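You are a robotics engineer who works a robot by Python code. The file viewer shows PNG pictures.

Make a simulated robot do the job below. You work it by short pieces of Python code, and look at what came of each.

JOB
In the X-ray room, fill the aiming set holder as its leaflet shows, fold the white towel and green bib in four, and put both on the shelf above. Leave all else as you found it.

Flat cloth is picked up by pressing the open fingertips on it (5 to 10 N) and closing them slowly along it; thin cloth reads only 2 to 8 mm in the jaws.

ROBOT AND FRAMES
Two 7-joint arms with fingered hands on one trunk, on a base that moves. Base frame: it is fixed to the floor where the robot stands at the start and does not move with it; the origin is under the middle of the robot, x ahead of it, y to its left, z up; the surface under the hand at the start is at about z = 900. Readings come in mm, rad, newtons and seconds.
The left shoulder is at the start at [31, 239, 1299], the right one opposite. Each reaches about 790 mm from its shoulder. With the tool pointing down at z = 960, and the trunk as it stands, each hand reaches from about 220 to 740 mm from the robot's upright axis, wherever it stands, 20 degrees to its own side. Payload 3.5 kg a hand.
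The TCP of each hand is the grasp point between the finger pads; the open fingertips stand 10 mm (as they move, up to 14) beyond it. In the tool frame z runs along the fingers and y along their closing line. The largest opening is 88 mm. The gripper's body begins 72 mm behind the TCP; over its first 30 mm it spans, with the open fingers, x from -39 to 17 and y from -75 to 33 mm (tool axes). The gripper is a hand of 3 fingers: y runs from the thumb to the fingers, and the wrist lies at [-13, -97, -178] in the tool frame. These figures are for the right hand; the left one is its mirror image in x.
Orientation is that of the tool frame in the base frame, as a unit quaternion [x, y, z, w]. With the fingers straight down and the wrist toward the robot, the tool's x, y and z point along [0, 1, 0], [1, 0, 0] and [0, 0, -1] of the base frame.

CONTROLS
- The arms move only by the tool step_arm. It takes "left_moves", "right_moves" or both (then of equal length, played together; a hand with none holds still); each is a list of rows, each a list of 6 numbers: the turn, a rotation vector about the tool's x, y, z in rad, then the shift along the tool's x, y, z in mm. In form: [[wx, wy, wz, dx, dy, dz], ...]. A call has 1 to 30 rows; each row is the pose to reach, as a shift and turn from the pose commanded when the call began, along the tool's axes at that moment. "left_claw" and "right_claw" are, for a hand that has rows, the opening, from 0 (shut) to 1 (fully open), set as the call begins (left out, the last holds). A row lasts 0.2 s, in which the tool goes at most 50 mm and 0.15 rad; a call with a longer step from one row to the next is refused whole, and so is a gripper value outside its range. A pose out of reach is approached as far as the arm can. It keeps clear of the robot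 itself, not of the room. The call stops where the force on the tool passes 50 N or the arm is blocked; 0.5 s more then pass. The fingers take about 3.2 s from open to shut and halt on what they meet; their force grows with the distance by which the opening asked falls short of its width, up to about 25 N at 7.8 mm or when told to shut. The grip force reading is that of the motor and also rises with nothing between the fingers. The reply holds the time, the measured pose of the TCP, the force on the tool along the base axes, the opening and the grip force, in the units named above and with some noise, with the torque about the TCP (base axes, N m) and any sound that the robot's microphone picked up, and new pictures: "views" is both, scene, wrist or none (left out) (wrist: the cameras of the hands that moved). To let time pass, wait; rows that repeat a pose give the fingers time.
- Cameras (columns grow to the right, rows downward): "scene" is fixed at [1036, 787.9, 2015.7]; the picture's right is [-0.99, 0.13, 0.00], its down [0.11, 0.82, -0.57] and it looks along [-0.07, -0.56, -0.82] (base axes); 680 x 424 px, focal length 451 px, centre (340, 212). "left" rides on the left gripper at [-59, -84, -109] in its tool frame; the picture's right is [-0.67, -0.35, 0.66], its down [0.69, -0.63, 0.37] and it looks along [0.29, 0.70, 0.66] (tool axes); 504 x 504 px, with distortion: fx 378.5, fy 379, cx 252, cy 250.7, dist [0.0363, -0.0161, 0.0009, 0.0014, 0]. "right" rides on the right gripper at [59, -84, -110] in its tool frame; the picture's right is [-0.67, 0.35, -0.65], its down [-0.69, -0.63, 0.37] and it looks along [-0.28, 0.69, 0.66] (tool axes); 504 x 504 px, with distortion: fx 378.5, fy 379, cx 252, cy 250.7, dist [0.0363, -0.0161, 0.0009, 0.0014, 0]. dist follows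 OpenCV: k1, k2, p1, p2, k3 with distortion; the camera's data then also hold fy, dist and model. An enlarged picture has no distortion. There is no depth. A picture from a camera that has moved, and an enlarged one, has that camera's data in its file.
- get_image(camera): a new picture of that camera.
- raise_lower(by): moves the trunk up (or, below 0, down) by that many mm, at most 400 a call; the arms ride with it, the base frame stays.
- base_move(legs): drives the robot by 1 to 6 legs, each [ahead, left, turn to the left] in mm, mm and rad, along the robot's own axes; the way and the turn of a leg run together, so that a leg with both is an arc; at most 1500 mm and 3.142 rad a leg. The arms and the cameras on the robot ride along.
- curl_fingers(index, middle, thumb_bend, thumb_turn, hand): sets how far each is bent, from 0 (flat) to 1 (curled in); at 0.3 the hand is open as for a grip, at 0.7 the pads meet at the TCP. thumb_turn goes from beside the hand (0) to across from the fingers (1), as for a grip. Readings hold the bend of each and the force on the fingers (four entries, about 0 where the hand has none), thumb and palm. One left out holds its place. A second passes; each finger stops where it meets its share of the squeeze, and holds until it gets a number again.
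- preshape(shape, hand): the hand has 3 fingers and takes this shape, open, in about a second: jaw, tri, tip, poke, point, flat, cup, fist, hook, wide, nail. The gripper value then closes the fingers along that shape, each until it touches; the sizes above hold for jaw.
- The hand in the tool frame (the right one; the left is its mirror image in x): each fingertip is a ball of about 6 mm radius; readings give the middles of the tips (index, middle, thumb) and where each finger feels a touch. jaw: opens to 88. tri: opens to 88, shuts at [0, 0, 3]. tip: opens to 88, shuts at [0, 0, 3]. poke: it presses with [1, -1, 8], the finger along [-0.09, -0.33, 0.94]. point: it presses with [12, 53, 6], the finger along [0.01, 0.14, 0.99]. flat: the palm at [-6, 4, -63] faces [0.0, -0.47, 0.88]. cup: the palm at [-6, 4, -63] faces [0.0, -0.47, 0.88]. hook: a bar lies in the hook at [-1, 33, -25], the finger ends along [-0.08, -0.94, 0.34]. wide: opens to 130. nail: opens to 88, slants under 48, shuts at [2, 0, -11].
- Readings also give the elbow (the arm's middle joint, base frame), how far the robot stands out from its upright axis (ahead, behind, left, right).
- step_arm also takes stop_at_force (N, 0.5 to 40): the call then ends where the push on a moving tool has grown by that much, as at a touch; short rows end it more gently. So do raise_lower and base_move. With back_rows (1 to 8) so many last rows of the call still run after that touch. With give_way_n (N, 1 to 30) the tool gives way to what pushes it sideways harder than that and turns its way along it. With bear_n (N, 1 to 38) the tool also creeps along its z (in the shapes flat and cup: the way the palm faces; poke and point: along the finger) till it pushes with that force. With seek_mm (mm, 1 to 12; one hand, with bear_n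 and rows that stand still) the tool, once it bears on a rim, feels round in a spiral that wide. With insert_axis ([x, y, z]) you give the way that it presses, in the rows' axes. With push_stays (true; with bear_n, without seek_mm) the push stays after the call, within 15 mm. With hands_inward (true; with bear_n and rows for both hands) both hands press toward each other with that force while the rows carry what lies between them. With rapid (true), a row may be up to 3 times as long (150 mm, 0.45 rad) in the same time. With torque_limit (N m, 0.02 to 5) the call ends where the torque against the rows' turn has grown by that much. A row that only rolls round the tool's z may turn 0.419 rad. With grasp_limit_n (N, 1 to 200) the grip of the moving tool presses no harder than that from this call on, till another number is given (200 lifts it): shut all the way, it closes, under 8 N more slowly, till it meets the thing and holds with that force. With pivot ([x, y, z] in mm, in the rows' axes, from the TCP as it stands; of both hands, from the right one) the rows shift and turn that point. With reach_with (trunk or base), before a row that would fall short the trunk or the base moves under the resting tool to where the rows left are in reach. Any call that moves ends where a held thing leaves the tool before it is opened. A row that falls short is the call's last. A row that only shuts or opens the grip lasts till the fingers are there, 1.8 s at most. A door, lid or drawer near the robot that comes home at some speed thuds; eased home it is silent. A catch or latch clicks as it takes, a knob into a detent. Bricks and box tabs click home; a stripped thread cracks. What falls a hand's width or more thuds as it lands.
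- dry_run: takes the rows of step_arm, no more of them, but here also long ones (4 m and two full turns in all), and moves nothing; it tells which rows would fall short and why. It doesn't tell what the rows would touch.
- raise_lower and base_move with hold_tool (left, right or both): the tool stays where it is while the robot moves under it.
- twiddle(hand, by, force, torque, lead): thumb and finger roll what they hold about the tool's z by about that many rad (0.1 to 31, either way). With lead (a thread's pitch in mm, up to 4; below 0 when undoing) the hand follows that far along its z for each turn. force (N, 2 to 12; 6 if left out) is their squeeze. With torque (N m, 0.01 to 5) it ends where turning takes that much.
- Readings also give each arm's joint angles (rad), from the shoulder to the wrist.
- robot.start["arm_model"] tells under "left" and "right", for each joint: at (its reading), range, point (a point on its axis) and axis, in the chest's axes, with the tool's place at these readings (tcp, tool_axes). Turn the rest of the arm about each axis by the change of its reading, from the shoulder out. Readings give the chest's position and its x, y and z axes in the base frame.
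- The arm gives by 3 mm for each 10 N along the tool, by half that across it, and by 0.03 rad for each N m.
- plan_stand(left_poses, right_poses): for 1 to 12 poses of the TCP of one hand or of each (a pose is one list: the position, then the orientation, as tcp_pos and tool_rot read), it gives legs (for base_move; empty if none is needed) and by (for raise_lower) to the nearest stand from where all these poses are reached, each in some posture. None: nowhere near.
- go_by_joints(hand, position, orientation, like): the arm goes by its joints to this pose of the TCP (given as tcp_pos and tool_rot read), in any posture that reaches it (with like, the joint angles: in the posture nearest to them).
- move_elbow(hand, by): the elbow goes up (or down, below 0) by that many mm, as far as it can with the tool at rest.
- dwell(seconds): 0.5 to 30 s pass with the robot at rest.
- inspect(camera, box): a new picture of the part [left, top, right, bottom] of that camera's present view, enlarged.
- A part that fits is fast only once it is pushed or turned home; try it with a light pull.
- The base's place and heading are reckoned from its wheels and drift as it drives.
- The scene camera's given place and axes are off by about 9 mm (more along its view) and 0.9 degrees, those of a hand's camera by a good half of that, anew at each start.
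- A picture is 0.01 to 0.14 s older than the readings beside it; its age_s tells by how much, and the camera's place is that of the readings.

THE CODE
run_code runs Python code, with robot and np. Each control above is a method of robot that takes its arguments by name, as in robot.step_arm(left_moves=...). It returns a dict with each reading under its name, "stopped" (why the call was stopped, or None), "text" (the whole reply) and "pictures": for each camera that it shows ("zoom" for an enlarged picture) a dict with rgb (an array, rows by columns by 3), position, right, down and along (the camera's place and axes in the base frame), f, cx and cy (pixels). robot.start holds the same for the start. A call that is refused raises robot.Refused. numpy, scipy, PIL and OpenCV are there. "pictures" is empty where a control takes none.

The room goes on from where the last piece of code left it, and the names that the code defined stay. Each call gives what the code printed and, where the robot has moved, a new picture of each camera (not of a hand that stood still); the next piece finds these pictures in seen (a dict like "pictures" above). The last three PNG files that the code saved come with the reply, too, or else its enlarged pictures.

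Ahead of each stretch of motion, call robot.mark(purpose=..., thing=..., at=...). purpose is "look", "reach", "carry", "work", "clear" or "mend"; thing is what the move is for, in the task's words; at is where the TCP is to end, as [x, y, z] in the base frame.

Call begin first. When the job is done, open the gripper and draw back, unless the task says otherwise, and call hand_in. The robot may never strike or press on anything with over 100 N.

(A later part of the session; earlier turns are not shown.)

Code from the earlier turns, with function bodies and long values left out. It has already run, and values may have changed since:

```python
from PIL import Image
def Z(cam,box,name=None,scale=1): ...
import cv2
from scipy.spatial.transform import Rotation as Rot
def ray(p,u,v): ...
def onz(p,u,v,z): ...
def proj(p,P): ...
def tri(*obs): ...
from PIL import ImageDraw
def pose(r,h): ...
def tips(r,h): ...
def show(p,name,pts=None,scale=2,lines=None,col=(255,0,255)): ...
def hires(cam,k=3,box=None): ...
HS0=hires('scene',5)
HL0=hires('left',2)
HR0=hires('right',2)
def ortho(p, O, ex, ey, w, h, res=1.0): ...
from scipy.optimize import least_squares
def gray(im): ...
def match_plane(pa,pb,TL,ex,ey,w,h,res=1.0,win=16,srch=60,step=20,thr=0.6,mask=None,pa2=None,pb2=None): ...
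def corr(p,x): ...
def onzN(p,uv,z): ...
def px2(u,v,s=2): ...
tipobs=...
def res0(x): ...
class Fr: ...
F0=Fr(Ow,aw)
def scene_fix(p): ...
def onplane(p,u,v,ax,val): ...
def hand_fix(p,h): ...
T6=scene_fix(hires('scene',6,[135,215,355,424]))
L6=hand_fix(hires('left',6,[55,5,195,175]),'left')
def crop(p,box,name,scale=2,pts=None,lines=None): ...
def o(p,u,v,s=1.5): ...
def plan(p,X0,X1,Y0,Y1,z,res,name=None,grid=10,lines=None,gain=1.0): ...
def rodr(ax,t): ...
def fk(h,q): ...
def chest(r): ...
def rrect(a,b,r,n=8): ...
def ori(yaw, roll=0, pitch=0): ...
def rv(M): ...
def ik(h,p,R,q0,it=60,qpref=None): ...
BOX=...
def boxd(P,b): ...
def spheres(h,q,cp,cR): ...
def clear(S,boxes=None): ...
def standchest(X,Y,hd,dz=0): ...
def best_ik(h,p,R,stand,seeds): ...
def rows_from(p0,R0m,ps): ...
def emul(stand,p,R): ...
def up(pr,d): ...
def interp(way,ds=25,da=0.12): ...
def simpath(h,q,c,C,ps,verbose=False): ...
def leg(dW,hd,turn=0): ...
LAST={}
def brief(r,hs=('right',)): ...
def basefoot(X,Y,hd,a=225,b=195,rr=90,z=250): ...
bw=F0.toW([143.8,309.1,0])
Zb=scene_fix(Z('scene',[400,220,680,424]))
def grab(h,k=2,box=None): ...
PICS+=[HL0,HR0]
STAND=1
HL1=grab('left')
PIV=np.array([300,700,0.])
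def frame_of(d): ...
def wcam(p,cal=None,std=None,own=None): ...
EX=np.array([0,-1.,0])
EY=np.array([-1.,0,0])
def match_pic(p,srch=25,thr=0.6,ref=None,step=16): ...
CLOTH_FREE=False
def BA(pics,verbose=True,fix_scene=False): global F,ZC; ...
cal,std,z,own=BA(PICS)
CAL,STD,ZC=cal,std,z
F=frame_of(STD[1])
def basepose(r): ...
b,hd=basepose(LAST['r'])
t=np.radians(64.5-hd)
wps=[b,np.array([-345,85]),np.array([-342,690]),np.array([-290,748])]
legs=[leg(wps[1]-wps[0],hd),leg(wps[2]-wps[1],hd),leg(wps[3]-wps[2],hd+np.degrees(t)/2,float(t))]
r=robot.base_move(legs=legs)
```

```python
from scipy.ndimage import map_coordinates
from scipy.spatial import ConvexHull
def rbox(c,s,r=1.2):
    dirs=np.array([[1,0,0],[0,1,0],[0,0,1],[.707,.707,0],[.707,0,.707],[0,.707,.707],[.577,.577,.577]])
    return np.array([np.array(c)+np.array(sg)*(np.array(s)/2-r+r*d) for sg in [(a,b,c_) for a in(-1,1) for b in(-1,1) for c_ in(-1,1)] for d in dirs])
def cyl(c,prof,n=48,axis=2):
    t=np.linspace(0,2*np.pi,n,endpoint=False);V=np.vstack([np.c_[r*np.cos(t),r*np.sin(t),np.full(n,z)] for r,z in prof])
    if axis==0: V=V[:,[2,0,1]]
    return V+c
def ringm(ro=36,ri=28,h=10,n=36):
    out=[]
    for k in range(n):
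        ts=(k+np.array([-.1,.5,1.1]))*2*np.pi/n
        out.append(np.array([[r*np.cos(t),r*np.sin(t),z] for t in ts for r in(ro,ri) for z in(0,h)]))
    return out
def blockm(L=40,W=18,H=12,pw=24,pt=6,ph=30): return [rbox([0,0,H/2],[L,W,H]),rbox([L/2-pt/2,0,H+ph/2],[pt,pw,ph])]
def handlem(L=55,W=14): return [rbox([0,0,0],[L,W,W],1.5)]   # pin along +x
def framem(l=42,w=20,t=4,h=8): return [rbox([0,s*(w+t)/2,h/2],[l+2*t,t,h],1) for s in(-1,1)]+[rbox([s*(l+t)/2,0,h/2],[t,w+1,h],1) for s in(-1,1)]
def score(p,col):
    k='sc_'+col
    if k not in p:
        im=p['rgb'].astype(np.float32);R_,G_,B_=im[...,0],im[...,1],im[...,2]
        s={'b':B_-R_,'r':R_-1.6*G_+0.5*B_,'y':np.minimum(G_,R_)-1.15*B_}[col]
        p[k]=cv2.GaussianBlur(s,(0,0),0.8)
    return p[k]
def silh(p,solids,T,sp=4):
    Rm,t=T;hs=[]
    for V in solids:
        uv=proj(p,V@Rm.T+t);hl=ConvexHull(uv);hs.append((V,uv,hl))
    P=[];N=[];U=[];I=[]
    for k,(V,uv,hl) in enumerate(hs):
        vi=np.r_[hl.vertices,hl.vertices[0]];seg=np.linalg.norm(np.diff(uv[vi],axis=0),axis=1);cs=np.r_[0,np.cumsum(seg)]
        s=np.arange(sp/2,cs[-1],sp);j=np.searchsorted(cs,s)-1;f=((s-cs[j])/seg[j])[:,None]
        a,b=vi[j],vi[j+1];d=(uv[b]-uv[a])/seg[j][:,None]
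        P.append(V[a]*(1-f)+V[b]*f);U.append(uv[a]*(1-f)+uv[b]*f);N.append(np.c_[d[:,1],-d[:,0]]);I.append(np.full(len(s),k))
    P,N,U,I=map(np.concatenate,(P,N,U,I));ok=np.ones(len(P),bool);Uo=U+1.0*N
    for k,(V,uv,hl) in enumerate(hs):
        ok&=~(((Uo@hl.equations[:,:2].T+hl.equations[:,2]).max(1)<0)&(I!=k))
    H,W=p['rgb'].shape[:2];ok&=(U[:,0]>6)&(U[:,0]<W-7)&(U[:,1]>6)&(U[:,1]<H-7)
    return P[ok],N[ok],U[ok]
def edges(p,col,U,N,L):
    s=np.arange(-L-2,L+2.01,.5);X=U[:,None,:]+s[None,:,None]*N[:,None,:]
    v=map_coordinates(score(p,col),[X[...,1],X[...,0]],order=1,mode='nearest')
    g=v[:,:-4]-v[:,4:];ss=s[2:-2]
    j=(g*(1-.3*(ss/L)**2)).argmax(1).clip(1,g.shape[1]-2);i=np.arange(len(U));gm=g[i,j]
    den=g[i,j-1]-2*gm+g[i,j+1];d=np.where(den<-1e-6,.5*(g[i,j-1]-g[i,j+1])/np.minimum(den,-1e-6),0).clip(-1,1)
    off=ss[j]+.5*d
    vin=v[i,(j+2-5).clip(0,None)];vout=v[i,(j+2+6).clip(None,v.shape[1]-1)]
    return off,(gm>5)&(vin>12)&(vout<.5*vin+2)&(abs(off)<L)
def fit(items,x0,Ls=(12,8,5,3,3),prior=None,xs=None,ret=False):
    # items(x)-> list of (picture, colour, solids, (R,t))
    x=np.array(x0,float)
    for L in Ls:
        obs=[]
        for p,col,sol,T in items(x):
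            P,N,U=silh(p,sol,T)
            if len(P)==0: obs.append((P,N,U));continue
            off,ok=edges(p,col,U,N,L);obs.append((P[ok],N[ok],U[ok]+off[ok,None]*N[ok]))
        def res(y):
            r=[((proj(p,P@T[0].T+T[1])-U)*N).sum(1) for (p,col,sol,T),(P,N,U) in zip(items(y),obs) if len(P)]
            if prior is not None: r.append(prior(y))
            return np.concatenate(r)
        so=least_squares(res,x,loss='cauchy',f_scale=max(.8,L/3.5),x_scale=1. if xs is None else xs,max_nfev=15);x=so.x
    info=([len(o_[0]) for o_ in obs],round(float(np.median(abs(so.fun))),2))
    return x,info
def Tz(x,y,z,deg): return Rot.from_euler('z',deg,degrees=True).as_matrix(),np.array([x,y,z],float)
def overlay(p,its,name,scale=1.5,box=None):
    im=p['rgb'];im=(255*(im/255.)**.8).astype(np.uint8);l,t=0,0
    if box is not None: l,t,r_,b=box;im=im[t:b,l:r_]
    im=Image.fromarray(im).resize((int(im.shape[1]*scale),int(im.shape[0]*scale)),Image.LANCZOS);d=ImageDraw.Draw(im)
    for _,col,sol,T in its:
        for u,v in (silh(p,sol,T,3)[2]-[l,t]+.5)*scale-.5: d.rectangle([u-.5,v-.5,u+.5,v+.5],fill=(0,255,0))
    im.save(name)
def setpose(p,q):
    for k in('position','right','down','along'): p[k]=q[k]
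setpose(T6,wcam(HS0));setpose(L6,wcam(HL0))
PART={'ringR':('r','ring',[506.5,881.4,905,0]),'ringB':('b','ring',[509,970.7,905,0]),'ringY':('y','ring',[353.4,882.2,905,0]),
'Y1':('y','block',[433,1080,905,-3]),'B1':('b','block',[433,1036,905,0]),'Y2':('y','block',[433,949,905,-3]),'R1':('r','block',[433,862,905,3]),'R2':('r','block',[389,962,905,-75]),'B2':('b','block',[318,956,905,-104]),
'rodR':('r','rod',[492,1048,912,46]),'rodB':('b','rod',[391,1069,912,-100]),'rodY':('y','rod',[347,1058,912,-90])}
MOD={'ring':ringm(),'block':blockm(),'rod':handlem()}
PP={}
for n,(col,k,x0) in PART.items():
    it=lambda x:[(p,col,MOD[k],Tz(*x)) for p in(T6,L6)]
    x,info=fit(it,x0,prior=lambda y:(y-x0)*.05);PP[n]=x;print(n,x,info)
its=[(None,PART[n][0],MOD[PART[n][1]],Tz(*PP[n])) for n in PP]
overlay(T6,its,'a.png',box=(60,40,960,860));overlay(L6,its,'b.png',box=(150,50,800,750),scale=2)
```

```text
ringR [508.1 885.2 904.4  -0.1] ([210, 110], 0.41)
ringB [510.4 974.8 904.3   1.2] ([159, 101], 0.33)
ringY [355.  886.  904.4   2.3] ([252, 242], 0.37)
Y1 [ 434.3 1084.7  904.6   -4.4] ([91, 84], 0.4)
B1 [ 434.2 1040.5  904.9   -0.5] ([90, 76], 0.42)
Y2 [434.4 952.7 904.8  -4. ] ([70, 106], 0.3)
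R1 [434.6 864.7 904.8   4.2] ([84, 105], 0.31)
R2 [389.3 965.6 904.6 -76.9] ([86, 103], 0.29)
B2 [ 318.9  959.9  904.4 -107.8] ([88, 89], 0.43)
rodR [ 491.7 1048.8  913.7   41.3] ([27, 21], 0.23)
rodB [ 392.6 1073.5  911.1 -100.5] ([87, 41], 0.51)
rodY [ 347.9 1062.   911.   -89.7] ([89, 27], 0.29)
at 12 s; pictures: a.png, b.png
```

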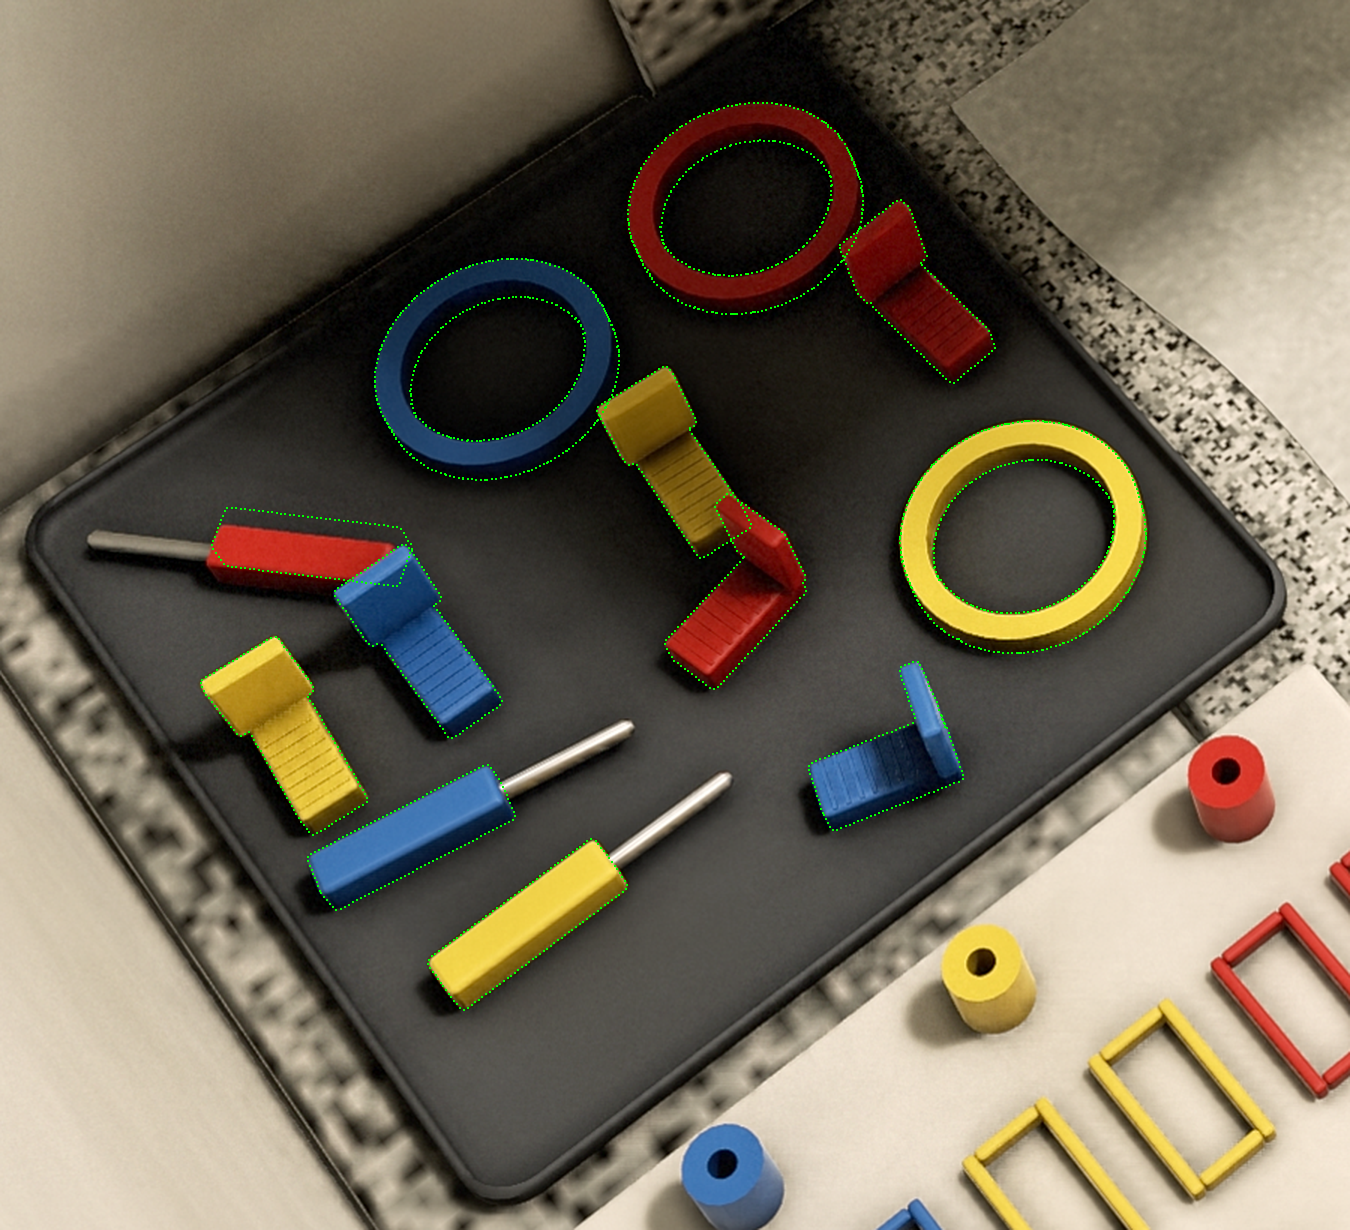

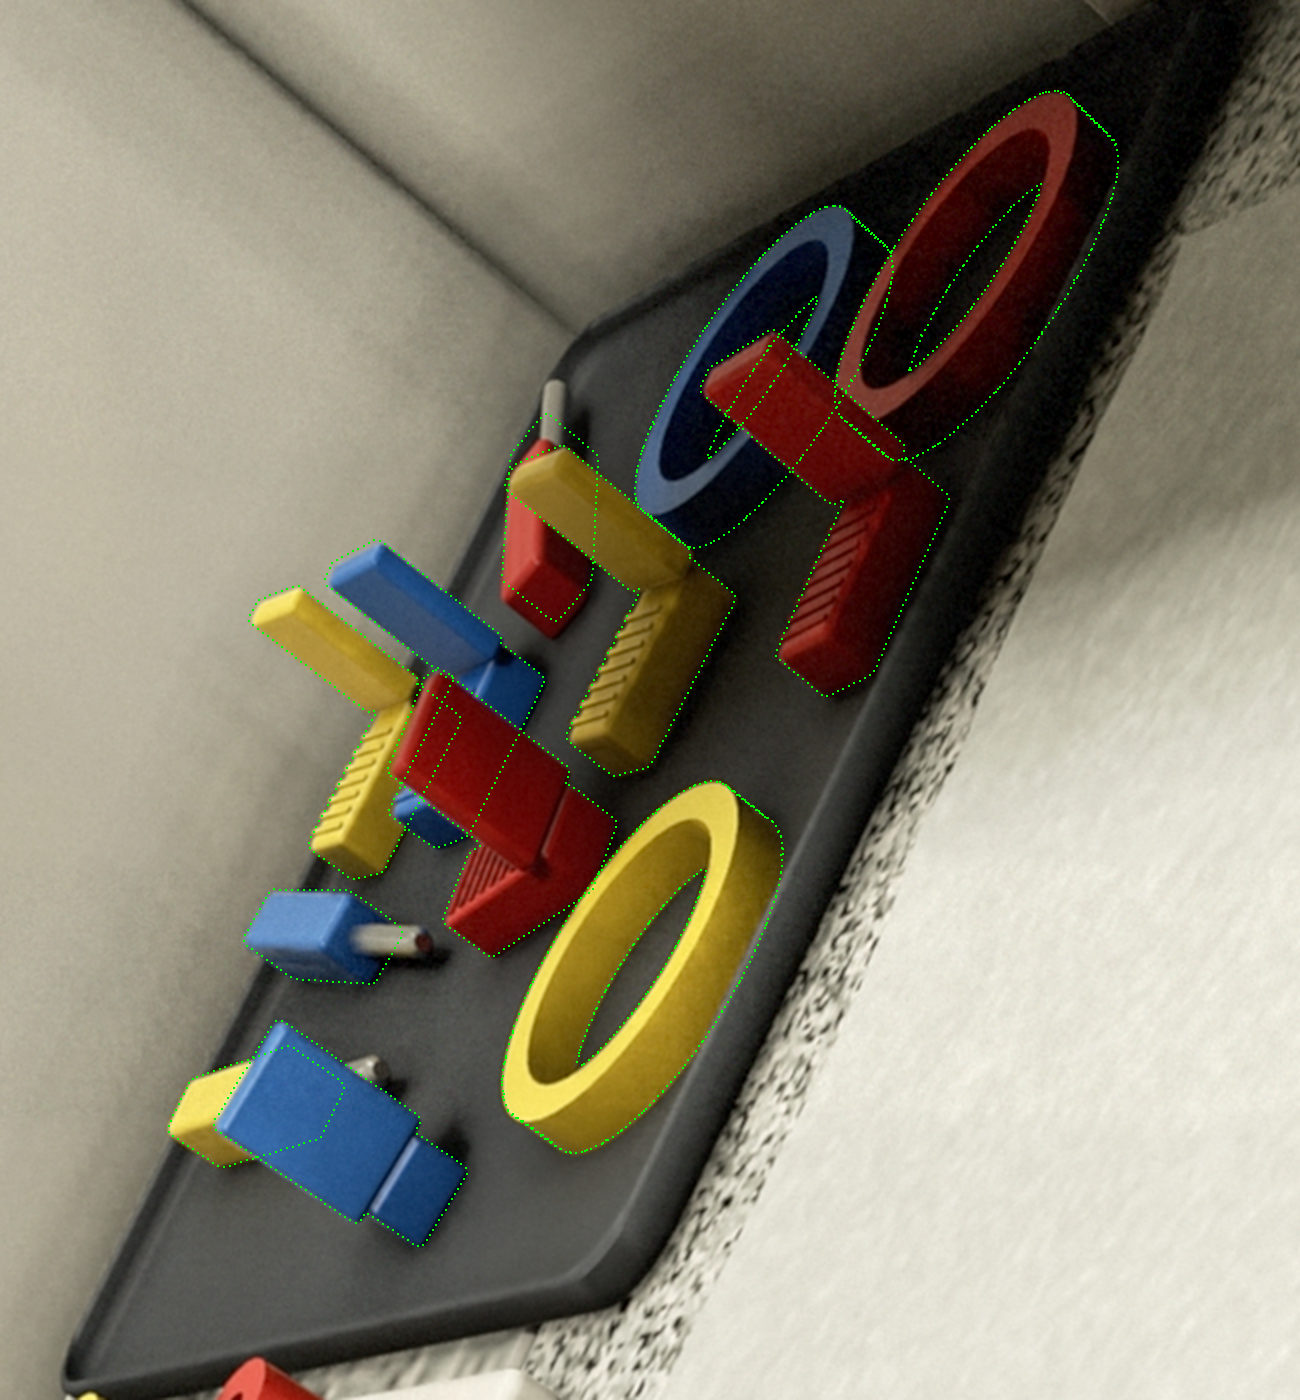

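```python
n='rodR';x0=np.array([490,1052,911,46.]);PP[n],info=fit(lambda x:[(p,'r',MOD['rod'],Tz(*x)) for p in(T6,L6)],x0,Ls=(16,12,8,5,3),prior=lambda y:(y-x0)*np.array([.05,.05,3,.05]));print(PP[n],info)
STAND=2;STD[2]=STD[1].copy()
HR2=grab('right',3);R2w=wcam(HR2);L1w=wcam(HL1)
def holder_items(p,hp,dims=None):
    pit,xd,xs_,h1,h2,hs,hf=HD if dims is None else dims
    Rm,t=Tz(*hp);out=[]
    for k,col in enumerate('byr'):
        y=(1-k)*pit
        out.append((p,col,DISC(h1,h2),(Rm,t+Rm@[xd,y,0])))
        out.append((p,col,SOCK(hs),(Rm,t+Rm@[xs_,y,0])))
        for s in(1,-1): out.append((p,col,FRAME,(Rm,t+Rm@[0,y+s*pit/4,hf-8])))
    return out
DISC=lambda h1,h2:[cyl([0,0,0],[(27,0),(27,h1),(23,h2)])]
SOCK=lambda hs:[cyl([0,0,0],[(11,0),(11,hs)],32)]
FRAME=framem()
HD=np.array([84,-74,58.5,8,14,28,8.])
best=[]
for h1,h2 in [(6,12),(8,14),(8,12),(10,14),(10,16),(4,12)]:
    HD[3:5]=h1,h2
    x0=np.r_[183.7,974.5,911.5,0,84,-74,58.5]
    x,info=fit(lambda x:sum([holder_items(p,x[:4],np.r_[x[4:7],HD[3:]]) for p in(T6,L6,L1w)],[]),x0,Ls=(6,4,3));print(h1,h2,x.round(2),info[1])
```

```text
[ 489.9 1052.9  911.3   41.4] ([57, 41], 0.3)
6 12 [182.3 974.5 912.6   0.1  83.9 -74.5  59.3] 0.64
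8 14 [182.7 974.5 911.5   0.1  83.9 -74.8  58.9] 0.71
8 12 [182.3 974.5 912.6   0.1  83.8 -74.7  59.3] 0.74
10 14 [182.7 974.5 911.5   0.1  83.9 -74.7  58.9] 0.76
10 16 [182.8 974.5 911.4   0.1  83.9 -74.7  58.9] 0.79
4 12 [182.3 974.5 912.7   0.1  83.9 -74.2  59.3] 0.75
at 12 s; pictures: 158_zoom.png, 159_zoom.png, 160_zoom.png
```

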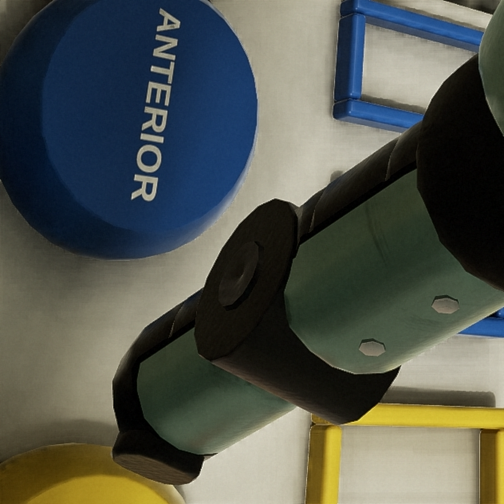

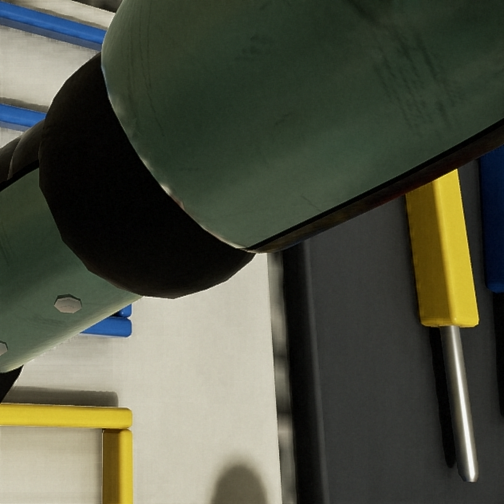

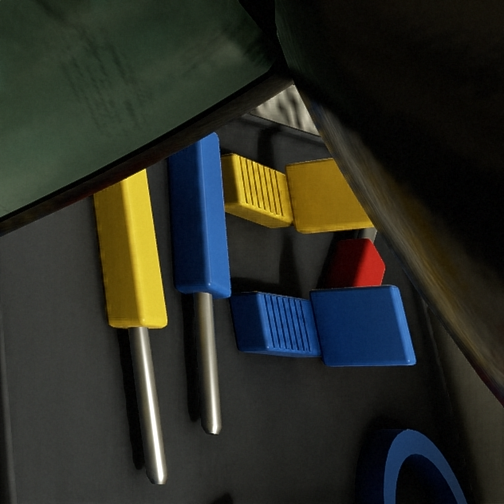

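```python
HP=np.array([182.4,974.5,912.5,0.1]);HD=np.array([83.9,-74.5,59.3,6,12,27.5,7.5])
def part_items(p,names): return [(p,PART[n][0],MOD[PART[n][1]],Tz(*PP[n])) for n in names]
def its_std(x,p=HR2):
    std=dict(STD);std[2]=np.array([x[0],x[1],np.radians(x[2])]);q=wcam(p,std=std);q['position']=q['position']+[0,0,x[3]]
    return holder_items(q,HP)+part_items(q,['Y1','B1','rodB','rodY','ringB'])
for c_ in 'byr': score(HR2,c_)
x0=np.r_[STD[2][:2],np.degrees(STD[2][2]),0]
its=its_std(x0);overlay(its[0][0],its,'a.png',scale=1,box=(0,700,1512,1512))
x,info=fit(its_std,x0,Ls=(50,35,20,12,6,4));print(x.round(2),info)
its=its_std(x);overlay(its[0][0],its,'b.png',scale=1,box=(0,700,1512,1512))
```

```text
[-0.5  7.3  0.8 -1.5] ([148, 0, 151, 21, 54, 0, 155, 0, 0, 0, 0, 0, 70, 121, 84, 88, 57], 1.09)
at 12 s; pictures: a.png, b.png
```

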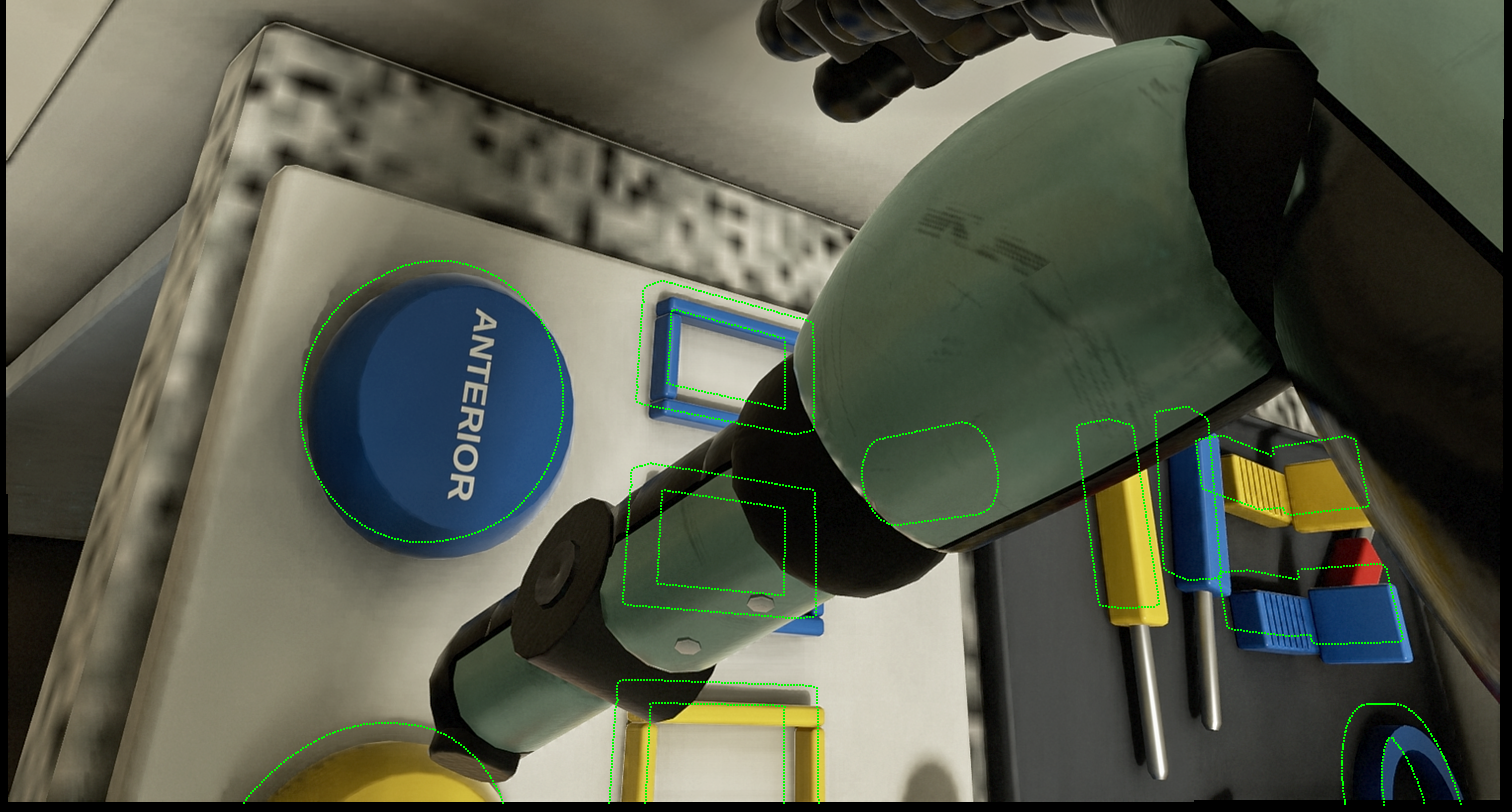

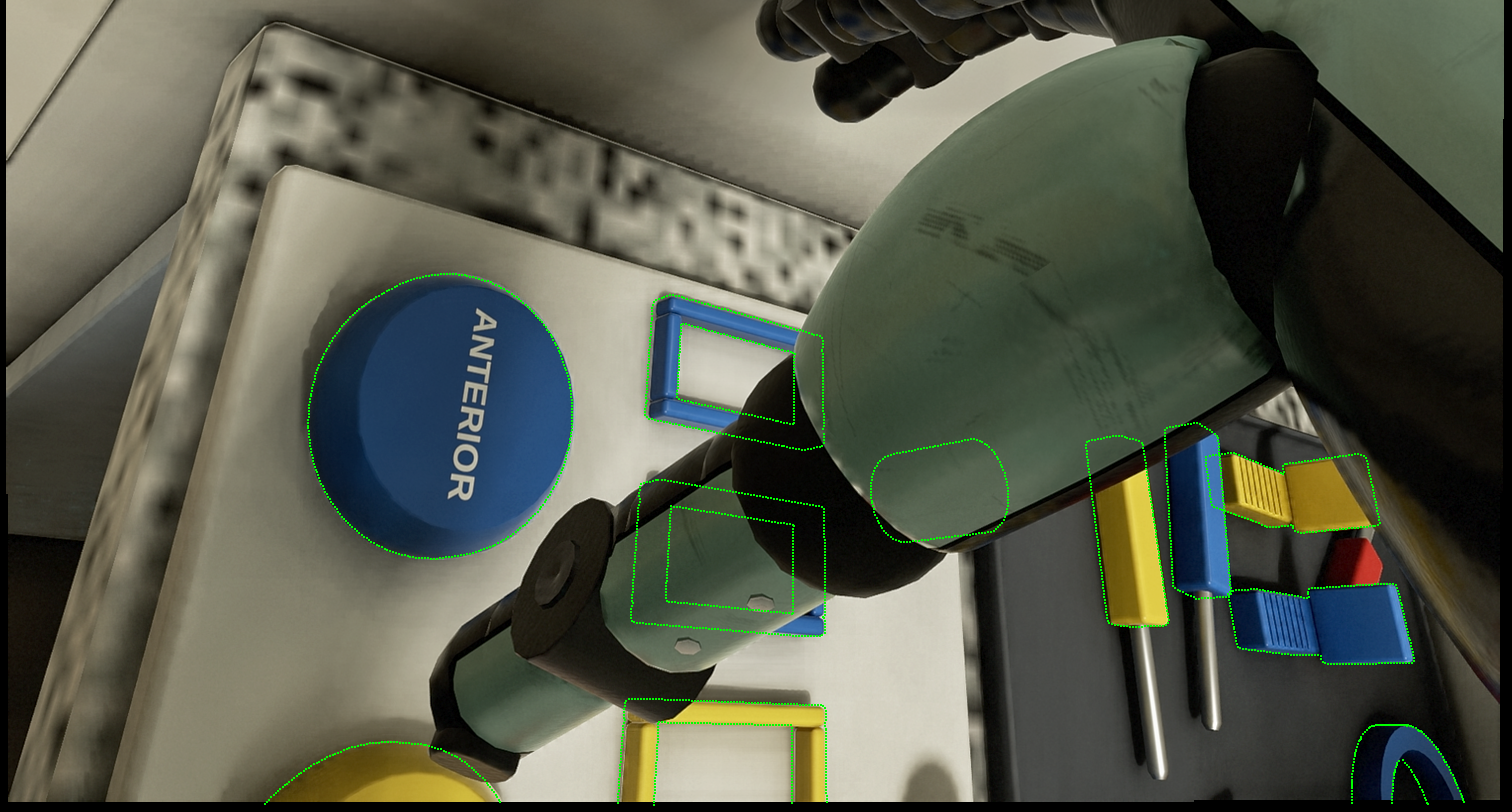

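```python
STD[2]=np.array([x[0],x[1],np.radians(x[2])]);F=frame_of(STD[2])
BOX['cupboard']=([-7,1137,0],[600,1230,2100]);BOX['shelf']=([289,0,1207],[600,822,1229]);BOX['holder']=([65,847,900],[266,1103,913])
def cur(h,r=None):
    p,R=pose(r or LAST['r'],h);return F.toW(p),(F.R.inv()*R).as_matrix()
def chestW(r=None):
    c,C=chest(r or LAST['r']);return F.toW(c),F.R.inv().as_matrix()@C
def smooth(way,blend=25,vs=38,va=0.125,n=None):
    # polyline through poses with rounded corners, sampled with eased speed
    way=[(np.array(p,float),R) for p,R in way];dense=[way[0]]
    def lerp(a,b,t): return (a[0]+(b[0]-a[0])*t,a[1]@Rot.from_rotvec(rv(a[1].T@b[1])*t).as_matrix())
    for i in range(1,len(way)):
        a=dense[-1];b=way[i]
        if i<len(way)-1 and blend>0:
            c_=way[i+1];la=np.linalg.norm(b[0]-way[i-1][0]);lb=np.linalg.norm(c_[0]-b[0])
            bl=min(blend,la*.45,lb*.45)
            s=lerp(b,way[i-1],bl/max(la,1e-6));e=lerp(b,c_,bl/max(lb,1e-6))
            dense+=[lerp(a,s,t) for t in np.linspace(0,1,9)[1:]]+[lerp(lerp(s,b,t),lerp(b,e,t),t) for t in np.linspace(0,1,9)[1:]]
        else: dense+=[lerp(a,b,t) for t in np.linspace(0,1,9)[1:]]
    d=np.array([max(np.linalg.norm(b[0]-a[0])/vs,np.linalg.norm(rv(a[1].T@b[1]))/va) for a,b in zip(dense[:-1],dense[1:])])+1e-9
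    cs=np.r_[0,np.cumsum(d)];Lt=cs[-1]
    if n is None: n=int(np.ceil(Lt+1.5))
    k=np.arange(n)+.5;v=np.minimum(np.minimum(k,n-k)/1.5,1.) if n>3 else np.ones(n);s=np.cumsum(v)/v.sum()*Lt
    out=[]
    for si in s:
        j=min(np.searchsorted(cs,si)-1,len(d)-1);out.append(lerp(dense[j],dense[j+1],min(1,(si-cs[j])/d[j])))
    return out
def check(h,ps,dry=True):
    c,C=chestW();q,e,w,Q=simpath(h,np.array(LAST['r'][h+'_joint angles']),c,C,ps)
    with np.printoptions(precision=2): print('sim err',e,w,'q',q,'q4',Q[:,3].min().round(2),Q[:,3].max().round(2))
    if dry:
        sub=ps if len(ps)<=30 else [ps[int(i)] for i in np.linspace(0,len(ps)-1,30)]
        print('dry:',robot.dry_run(**{h+'_moves':rows_from(*cur(h),sub)})['text'].split('\n')[0])
    return min([v[0] for v in w.values()]+[60])
def run(h,ps,claw=None,**kw):
    a={h+'_moves':rows_from(*cur(h),ps)}
    if claw is not None: a[h+'_claw']=float(claw)
    r=robot.step_arm(**a,**kw);brief(r,(h,))
    p,R=cur(h);print('   err',p-ps[-1][0],np.degrees(rv(R@ps[-1][1].T)),'q',np.round(r[h+'_joint angles'],2).tolist());return r
def mark(purpose,thing,at): robot.mark(purpose=purpose,thing=thing,at=[float(v) for v in F.toB(at)])
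def go(h,way,claw=None,blend=25,vs=38,va=.125,n=None,**kw):
    ps=smooth([cur(h)]+list(way),blend,vs,va,n);return run(h,ps,claw,**kw)
def tipsW(h):
    p,R=cur(h);return p+np.array(LAST['r'][h+'_fingertips'])@R.T
print(basepose(LAST['r']))
gY=(np.array([355,886,918.]),ori(35))
ps=smooth([cur('right'),(np.array([290,910,1000.]),ori(40)),up(gY,52)])
if check('right',ps)>10:
    mark('reach','yellow ring',gY[0]);r=run('right',ps,claw=0.93);print(r['right_fingertips'])
```

```text
(array([-281. ,  754.8]), np.float64(64.63964714661218))
sim err 0.3 {'counter': (52, 15, 2), 'shelf': (3, 3, 9), 'leaflet': (43, 3, 10)} q [ 0.07  0.42  0.54  1.87  0.84 -1.76  0.67] q4 1.87 2.22
dry: every row is in reach
at 12 s; pictures: scene
```

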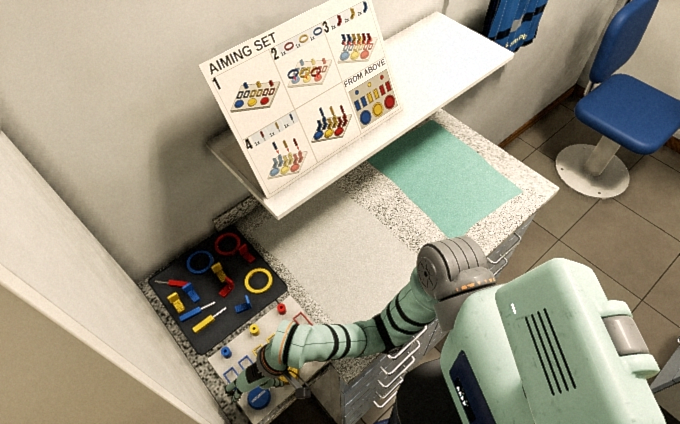

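```python
gY=(np.array([355,886,918.]),ori(15))
ps=smooth([cur('right'),(np.array([270,925,985.]),ori(28)),up(gY,44)])
if check('right',ps)>10:
    mark('reach','yellow ring',gY[0]);r=run('right',ps,claw=0.93);print(r['right_fingertips'],r['chest position'])
```

```text
sim err 0.3 {'counter': (50, 15, 3), 'shelf': (22, 3, 9)} q [ 0.11  0.36  0.48  1.87  0.6  -1.84  1.04] q4 1.87 2.22
dry: every row is in reach
right t 15.5 W [353.8 883.5 964.1] F [ 1.6 -1.2  0.6] w 81.1 g 0.0 elb [  88.  646. 1028.] ff [0.0, 0.0, 0.0, 0.1, 0.0, 0.0]
  > right joints allow a turn about the tool's z of: [2.269, -5.061]
  > stops so far: 1
   err [-1.2 -2.5  2.1] [ 0.2 -0.   0.1] q [0.08, 0.44, 0.42, 1.88, 0.66, -1.85, 1.13]
[[5.3, 47.1, 2.8], [-8.9, 47.2, 2.2], [0.3, -48.2, 2.3]] [722.3, 666.7, 1293.4]
at 16 s; pictures: scene, right, left
```

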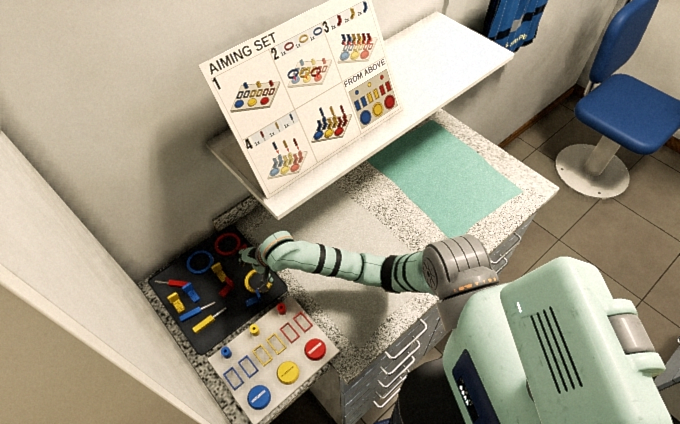

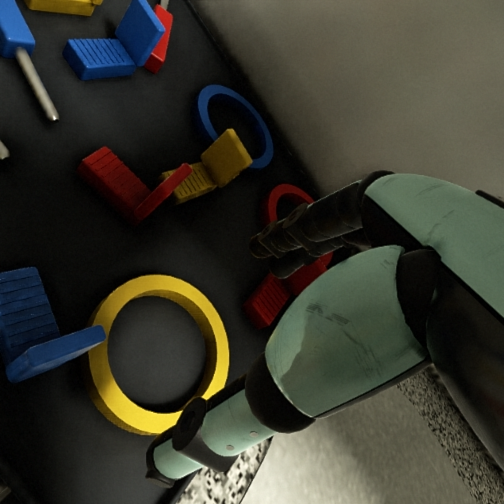

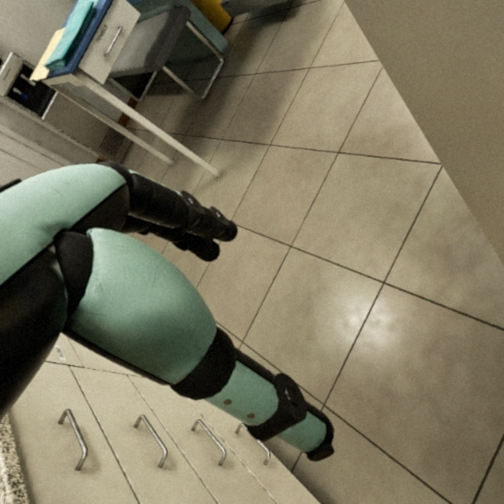

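```python
DZ=-1.5   # true z = told z + DZ
_old=Fr
def frame2():
    f=frame_of(STD[STAND]);f.O=f.O+np.array([0,0,-DZ]);return f
CAL0={k:v.copy() for k,v in CAL.items()}
VIEWS=[]
def view(names,k=2,holder=True,h='right',add=True):
    p=hires(h,k);p['stand']=STAND;p['its']=(holder_items(None,HP) if holder else [])+part_items(None,names)
    p['tool']=pose(LAST['r'],h)
    for c_ in 'byr': score(p,c_)
    if add: VIEWS.append(p)
    return p
HR2['its']=holder_items(None,HP)+part_items(None,['Y1','B1','rodB','rodY','ringB']);VIEWS.append(HR2)
def vcam(p,own=None):
    q=corr(p,CAL[p['cam']])
    if own is not None: q=corr(q,own)
    return F.cam(q)
def observe(p,q,L):
    Ps,Ns,Us=[],[],[]
    for _,col,sol,T in p['its']:
        c=T[1]-q['position']
        if c@q['along']<0.5*np.linalg.norm(c): continue
        P,N,U=silh(q,sol,T,5)
        if len(P)==0: continue
        off,ok=edges(p,col,U,N,L)
        if ok.sum()<6: continue
        Ps.append(P[ok]@T[0].T+T[1]);Ns.append(N[ok]);Us.append(U[ok]+off[ok,None]*N[ok])
    return tuple(map(np.concatenate,(Ps,Ns,Us)))
def locate(p,Ls=(14,8,4,3)):
    own=np.zeros(6)
    for L in Ls:
        P,N,U=p['obs']=observe(p,vcam(p,own),L)
        so=least_squares(lambda y:np.r_[((proj(vcam(p,y),P)-U)*N).sum(1),y[:3]/1.5,y[3:]/.004],own,loss='cauchy',f_scale=max(1,L/3.5),x_scale=[1,1,1,.003,.003,.003],max_nfev=15);own=so.x
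    p['own']=own;a,b=vcam(p),vcam(p,own)
    Ra,Rb=[np.stack([c['right'],c['down'],c['along']],1) for c in(a,b)]
    t=F.toW(p['tool'][0]) if 'tool' in p else a['position']
    d=b['position']+Rb@Ra.T@(t-a['position'])-t
    print('locate n',len(P),'med',np.median(abs(so.fun)).round(2),'true-told TCP',d.round(2),'rot',np.degrees(rv(Rb@Ra.T)).round(2));return b,d
def recal():
    global F,DZ
    V=[p for p in VIEWS if 'obs' in p and p['stand']==STAND and p['cam']=='right']
    def res(x):
        f=frame_of(x[6:9]);f.O=f.O+[0,0,-x[9]];r=[]
        for k,p in enumerate(V):
            own=x[10+6*k:16+6*k];P,N,U=p['obs'];q=f.cam(corr(corr(p,x[:6]),own));e=((proj(q,P)-U)*N).sum(1)
            r+=[np.sign(e)*np.sqrt(np.log1p(e**2))*.5,own[:3]/.5,own[3:]/.0012]
        d=x[:6]-CAL0['right'];return np.concatenate(r+[d[:3]/.8,d[3:]/.003])
    x0=np.r_[CAL['right'],STD[STAND],DZ,np.zeros(6*len(V))]
    x=least_squares(res,x0,x_scale=np.r_[1,1,1,[.003]*3,1,1,.003,1,([1]*3+[.003]*3)*len(V)],max_nfev=20).x
    CAL['right']=x[:6];STD[STAND]=x[6:9];DZ=x[9];F=frame2()
    with np.printoptions(precision=2):
        print('mount',x[:3],np.degrees(x[3:6]),'stand',x[6:8],np.degrees(x[8]).round(2),'DZ',DZ.round(2));print(np.c_[x[10:].reshape(-1,6)[:,:3],np.degrees(x[10:].reshape(-1,6)[:,3:])])
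F=frame2()
ON=list(PP)
V1=view(ON);locate(HR2);q,d=locate(V1);recal();q,d=locate(V1)
overlay(q,V1['its'][-12:],'a.png',1.2)
print(cur('right')[0],tipsW('right'))
```

```text
locate n 674 med 0.78 true-told TCP [0.2 0.7 1.4] rot [-0.2  0.1  0. ]
locate n 1006 med 0.46 true-told TCP [-0.7 -0.4  1.3] rot [ 0.1  0.1 -0.1]
mount [4.82 0.33 3.29] [ 0.58 -0.44  0.41] stand [-1.24  7.21] 0.66 DZ -0.12
[[ 0.06  0.03  0.2  -0.01 -0.05 -0.03]
 [ 0.03  0.09 -0.19  0.01  0.03  0.03]]
locate n 1006 med 0.45 true-told TCP [-0.1 -0.1  0.1] rot [ 0.  -0.1 -0. ]
[353.4 883.4 964. ] [[397.5 900.7 961.3]
 [401.3 887.  961.8]
 [306.7 871.2 961.6]]
at 16 s; pictures: a.png
```

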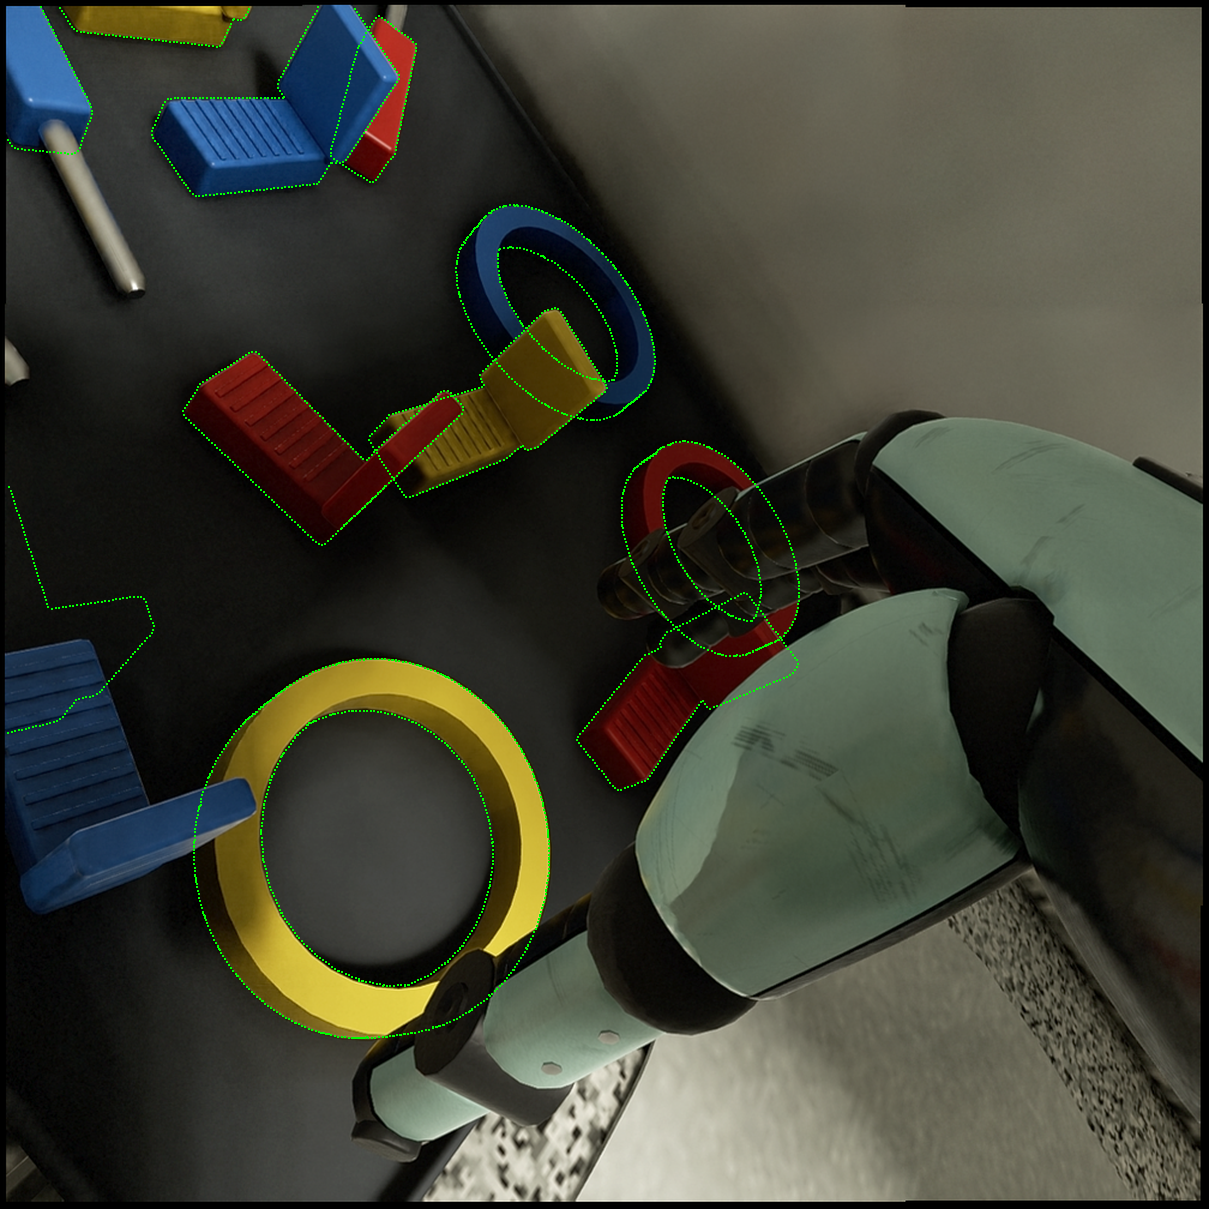

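```python
def sview(box,k=6):
    p=hires('scene',k,box);return wcam(p)
s=sview([200,250,310,345]);overlay(s,part_items(None,ON),'a.png',2)
print(PP['B2'],proj(q,Tz(*PP['B2'])[1]))
```

```text
[ 318.9  959.9  904.4 -107.8] [[-27.1 520.2]]
at 16 s; pictures: a.png
```

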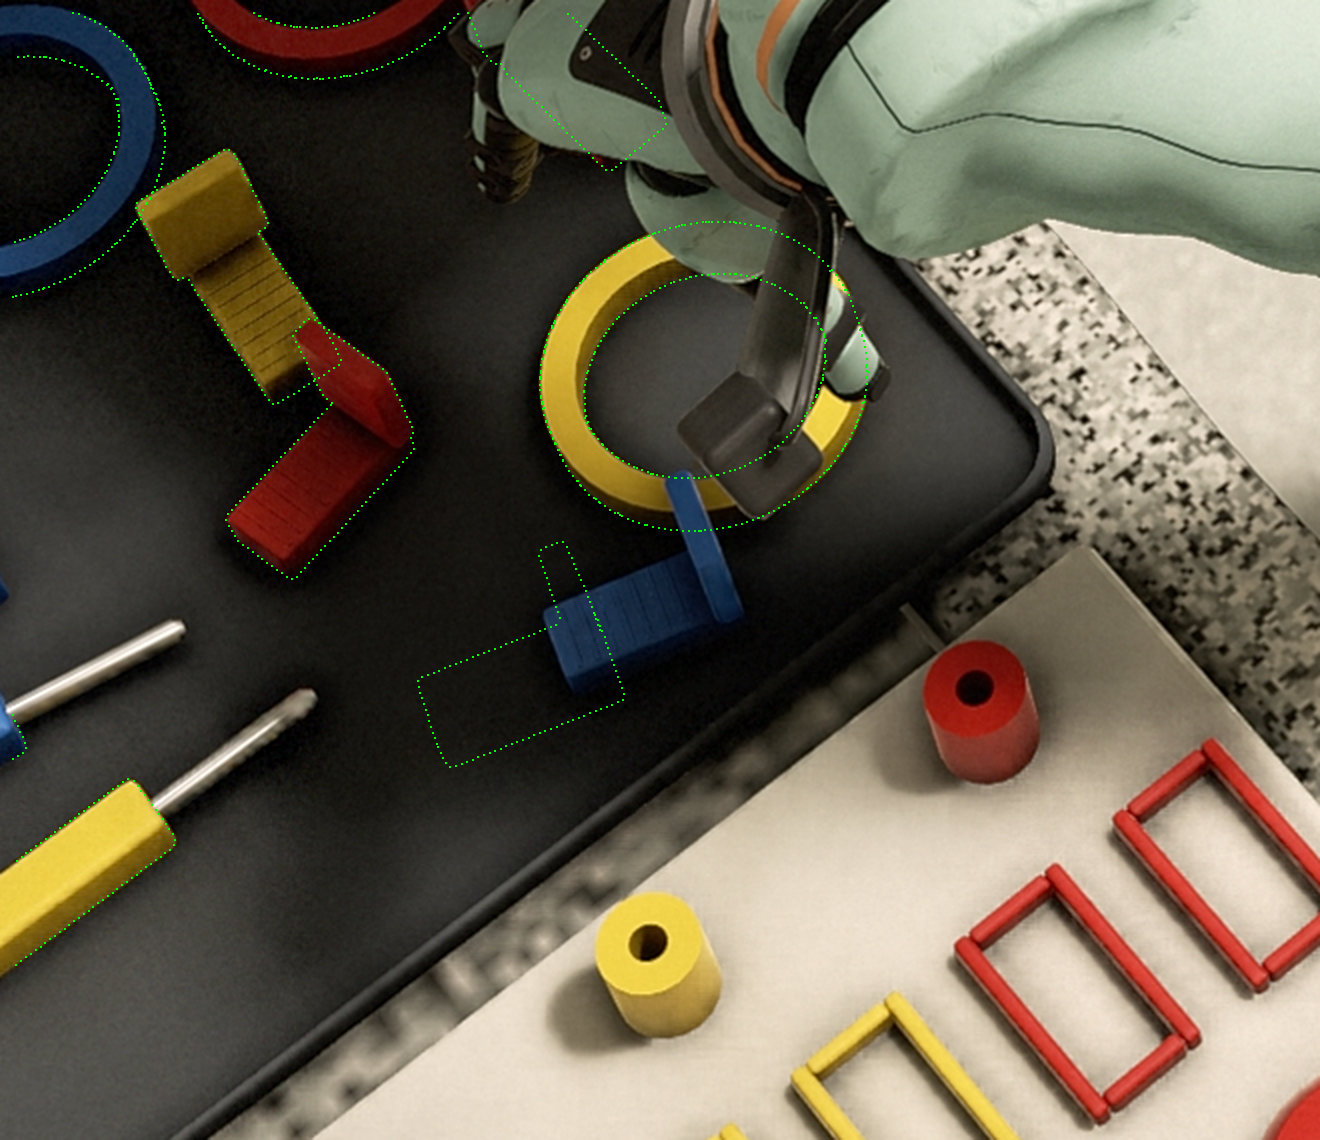

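```python
def refit(n,views,x0=None,Ls=(30,20,12,6,3),zfix=True):
    col,k,_=PART[n];x0=np.array(PP[n] if x0 is None else x0,float)
    x,info=fit(lambda x:[(p,col,MOD[k],Tz(*x)) for p in views],x0,Ls=Ls,prior=lambda y:(y-x0)*np.array([.03,.03,8 if zfix else .03,.03 if k!='ring' else 5]));print(n,PP[n],'->',x,info);PP[n]=x;return x
refit('B2',[q,s],[316,932,904.5,-107.8]);refit('ringY',[q,s],Ls=(6,3))
def at_tool(P,R,off): return (np.array(P,float)-R@np.array(off,float),R)
gY=at_tool([*PP['ringY'][:2],912.2],ori(15),[-1,-0.3,3.2]);print(gY[0])
mark('reach','yellow ring',gY[0])
r=go('right',[up(gY,22),gY],blend=12,vs=16)
print(tipsW('right'))
```

```text
B2 [ 318.9  959.9  904.4 -107.8] -> [ 314.7  930.2  904.4 -106.4] ([135, 72], 0.19)
ringY [355.  886.  904.4   2.3] -> [354.8 886.  904.8   2.3] ([427, 140], 0.63)
[354.8 887.1 915.4]
right t 16.8 W [354.6 887.2 915.4] F [ 0.9 -0.7  0.9] w 81.1 g 0.0 elb [  80.  639. 1025.] ff [0.0, 0.0, 0.0, 0.0, 0.1, 0.1]
  > right joints allow a turn about the tool's z of: [2.094, -4.887]
  > stops so far: 1
   err [-0.2  0.1 -0. ] [ 0.   0.1 -0. ] q [0.04, 0.44, 0.35, 1.76, 0.55, -1.65, 1.1]
[[398.8 904.5 912.5]
 [402.5 890.8 913.1]
 [308.  875.1 913.2]]
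at 17 s; pictures: scene, right
```

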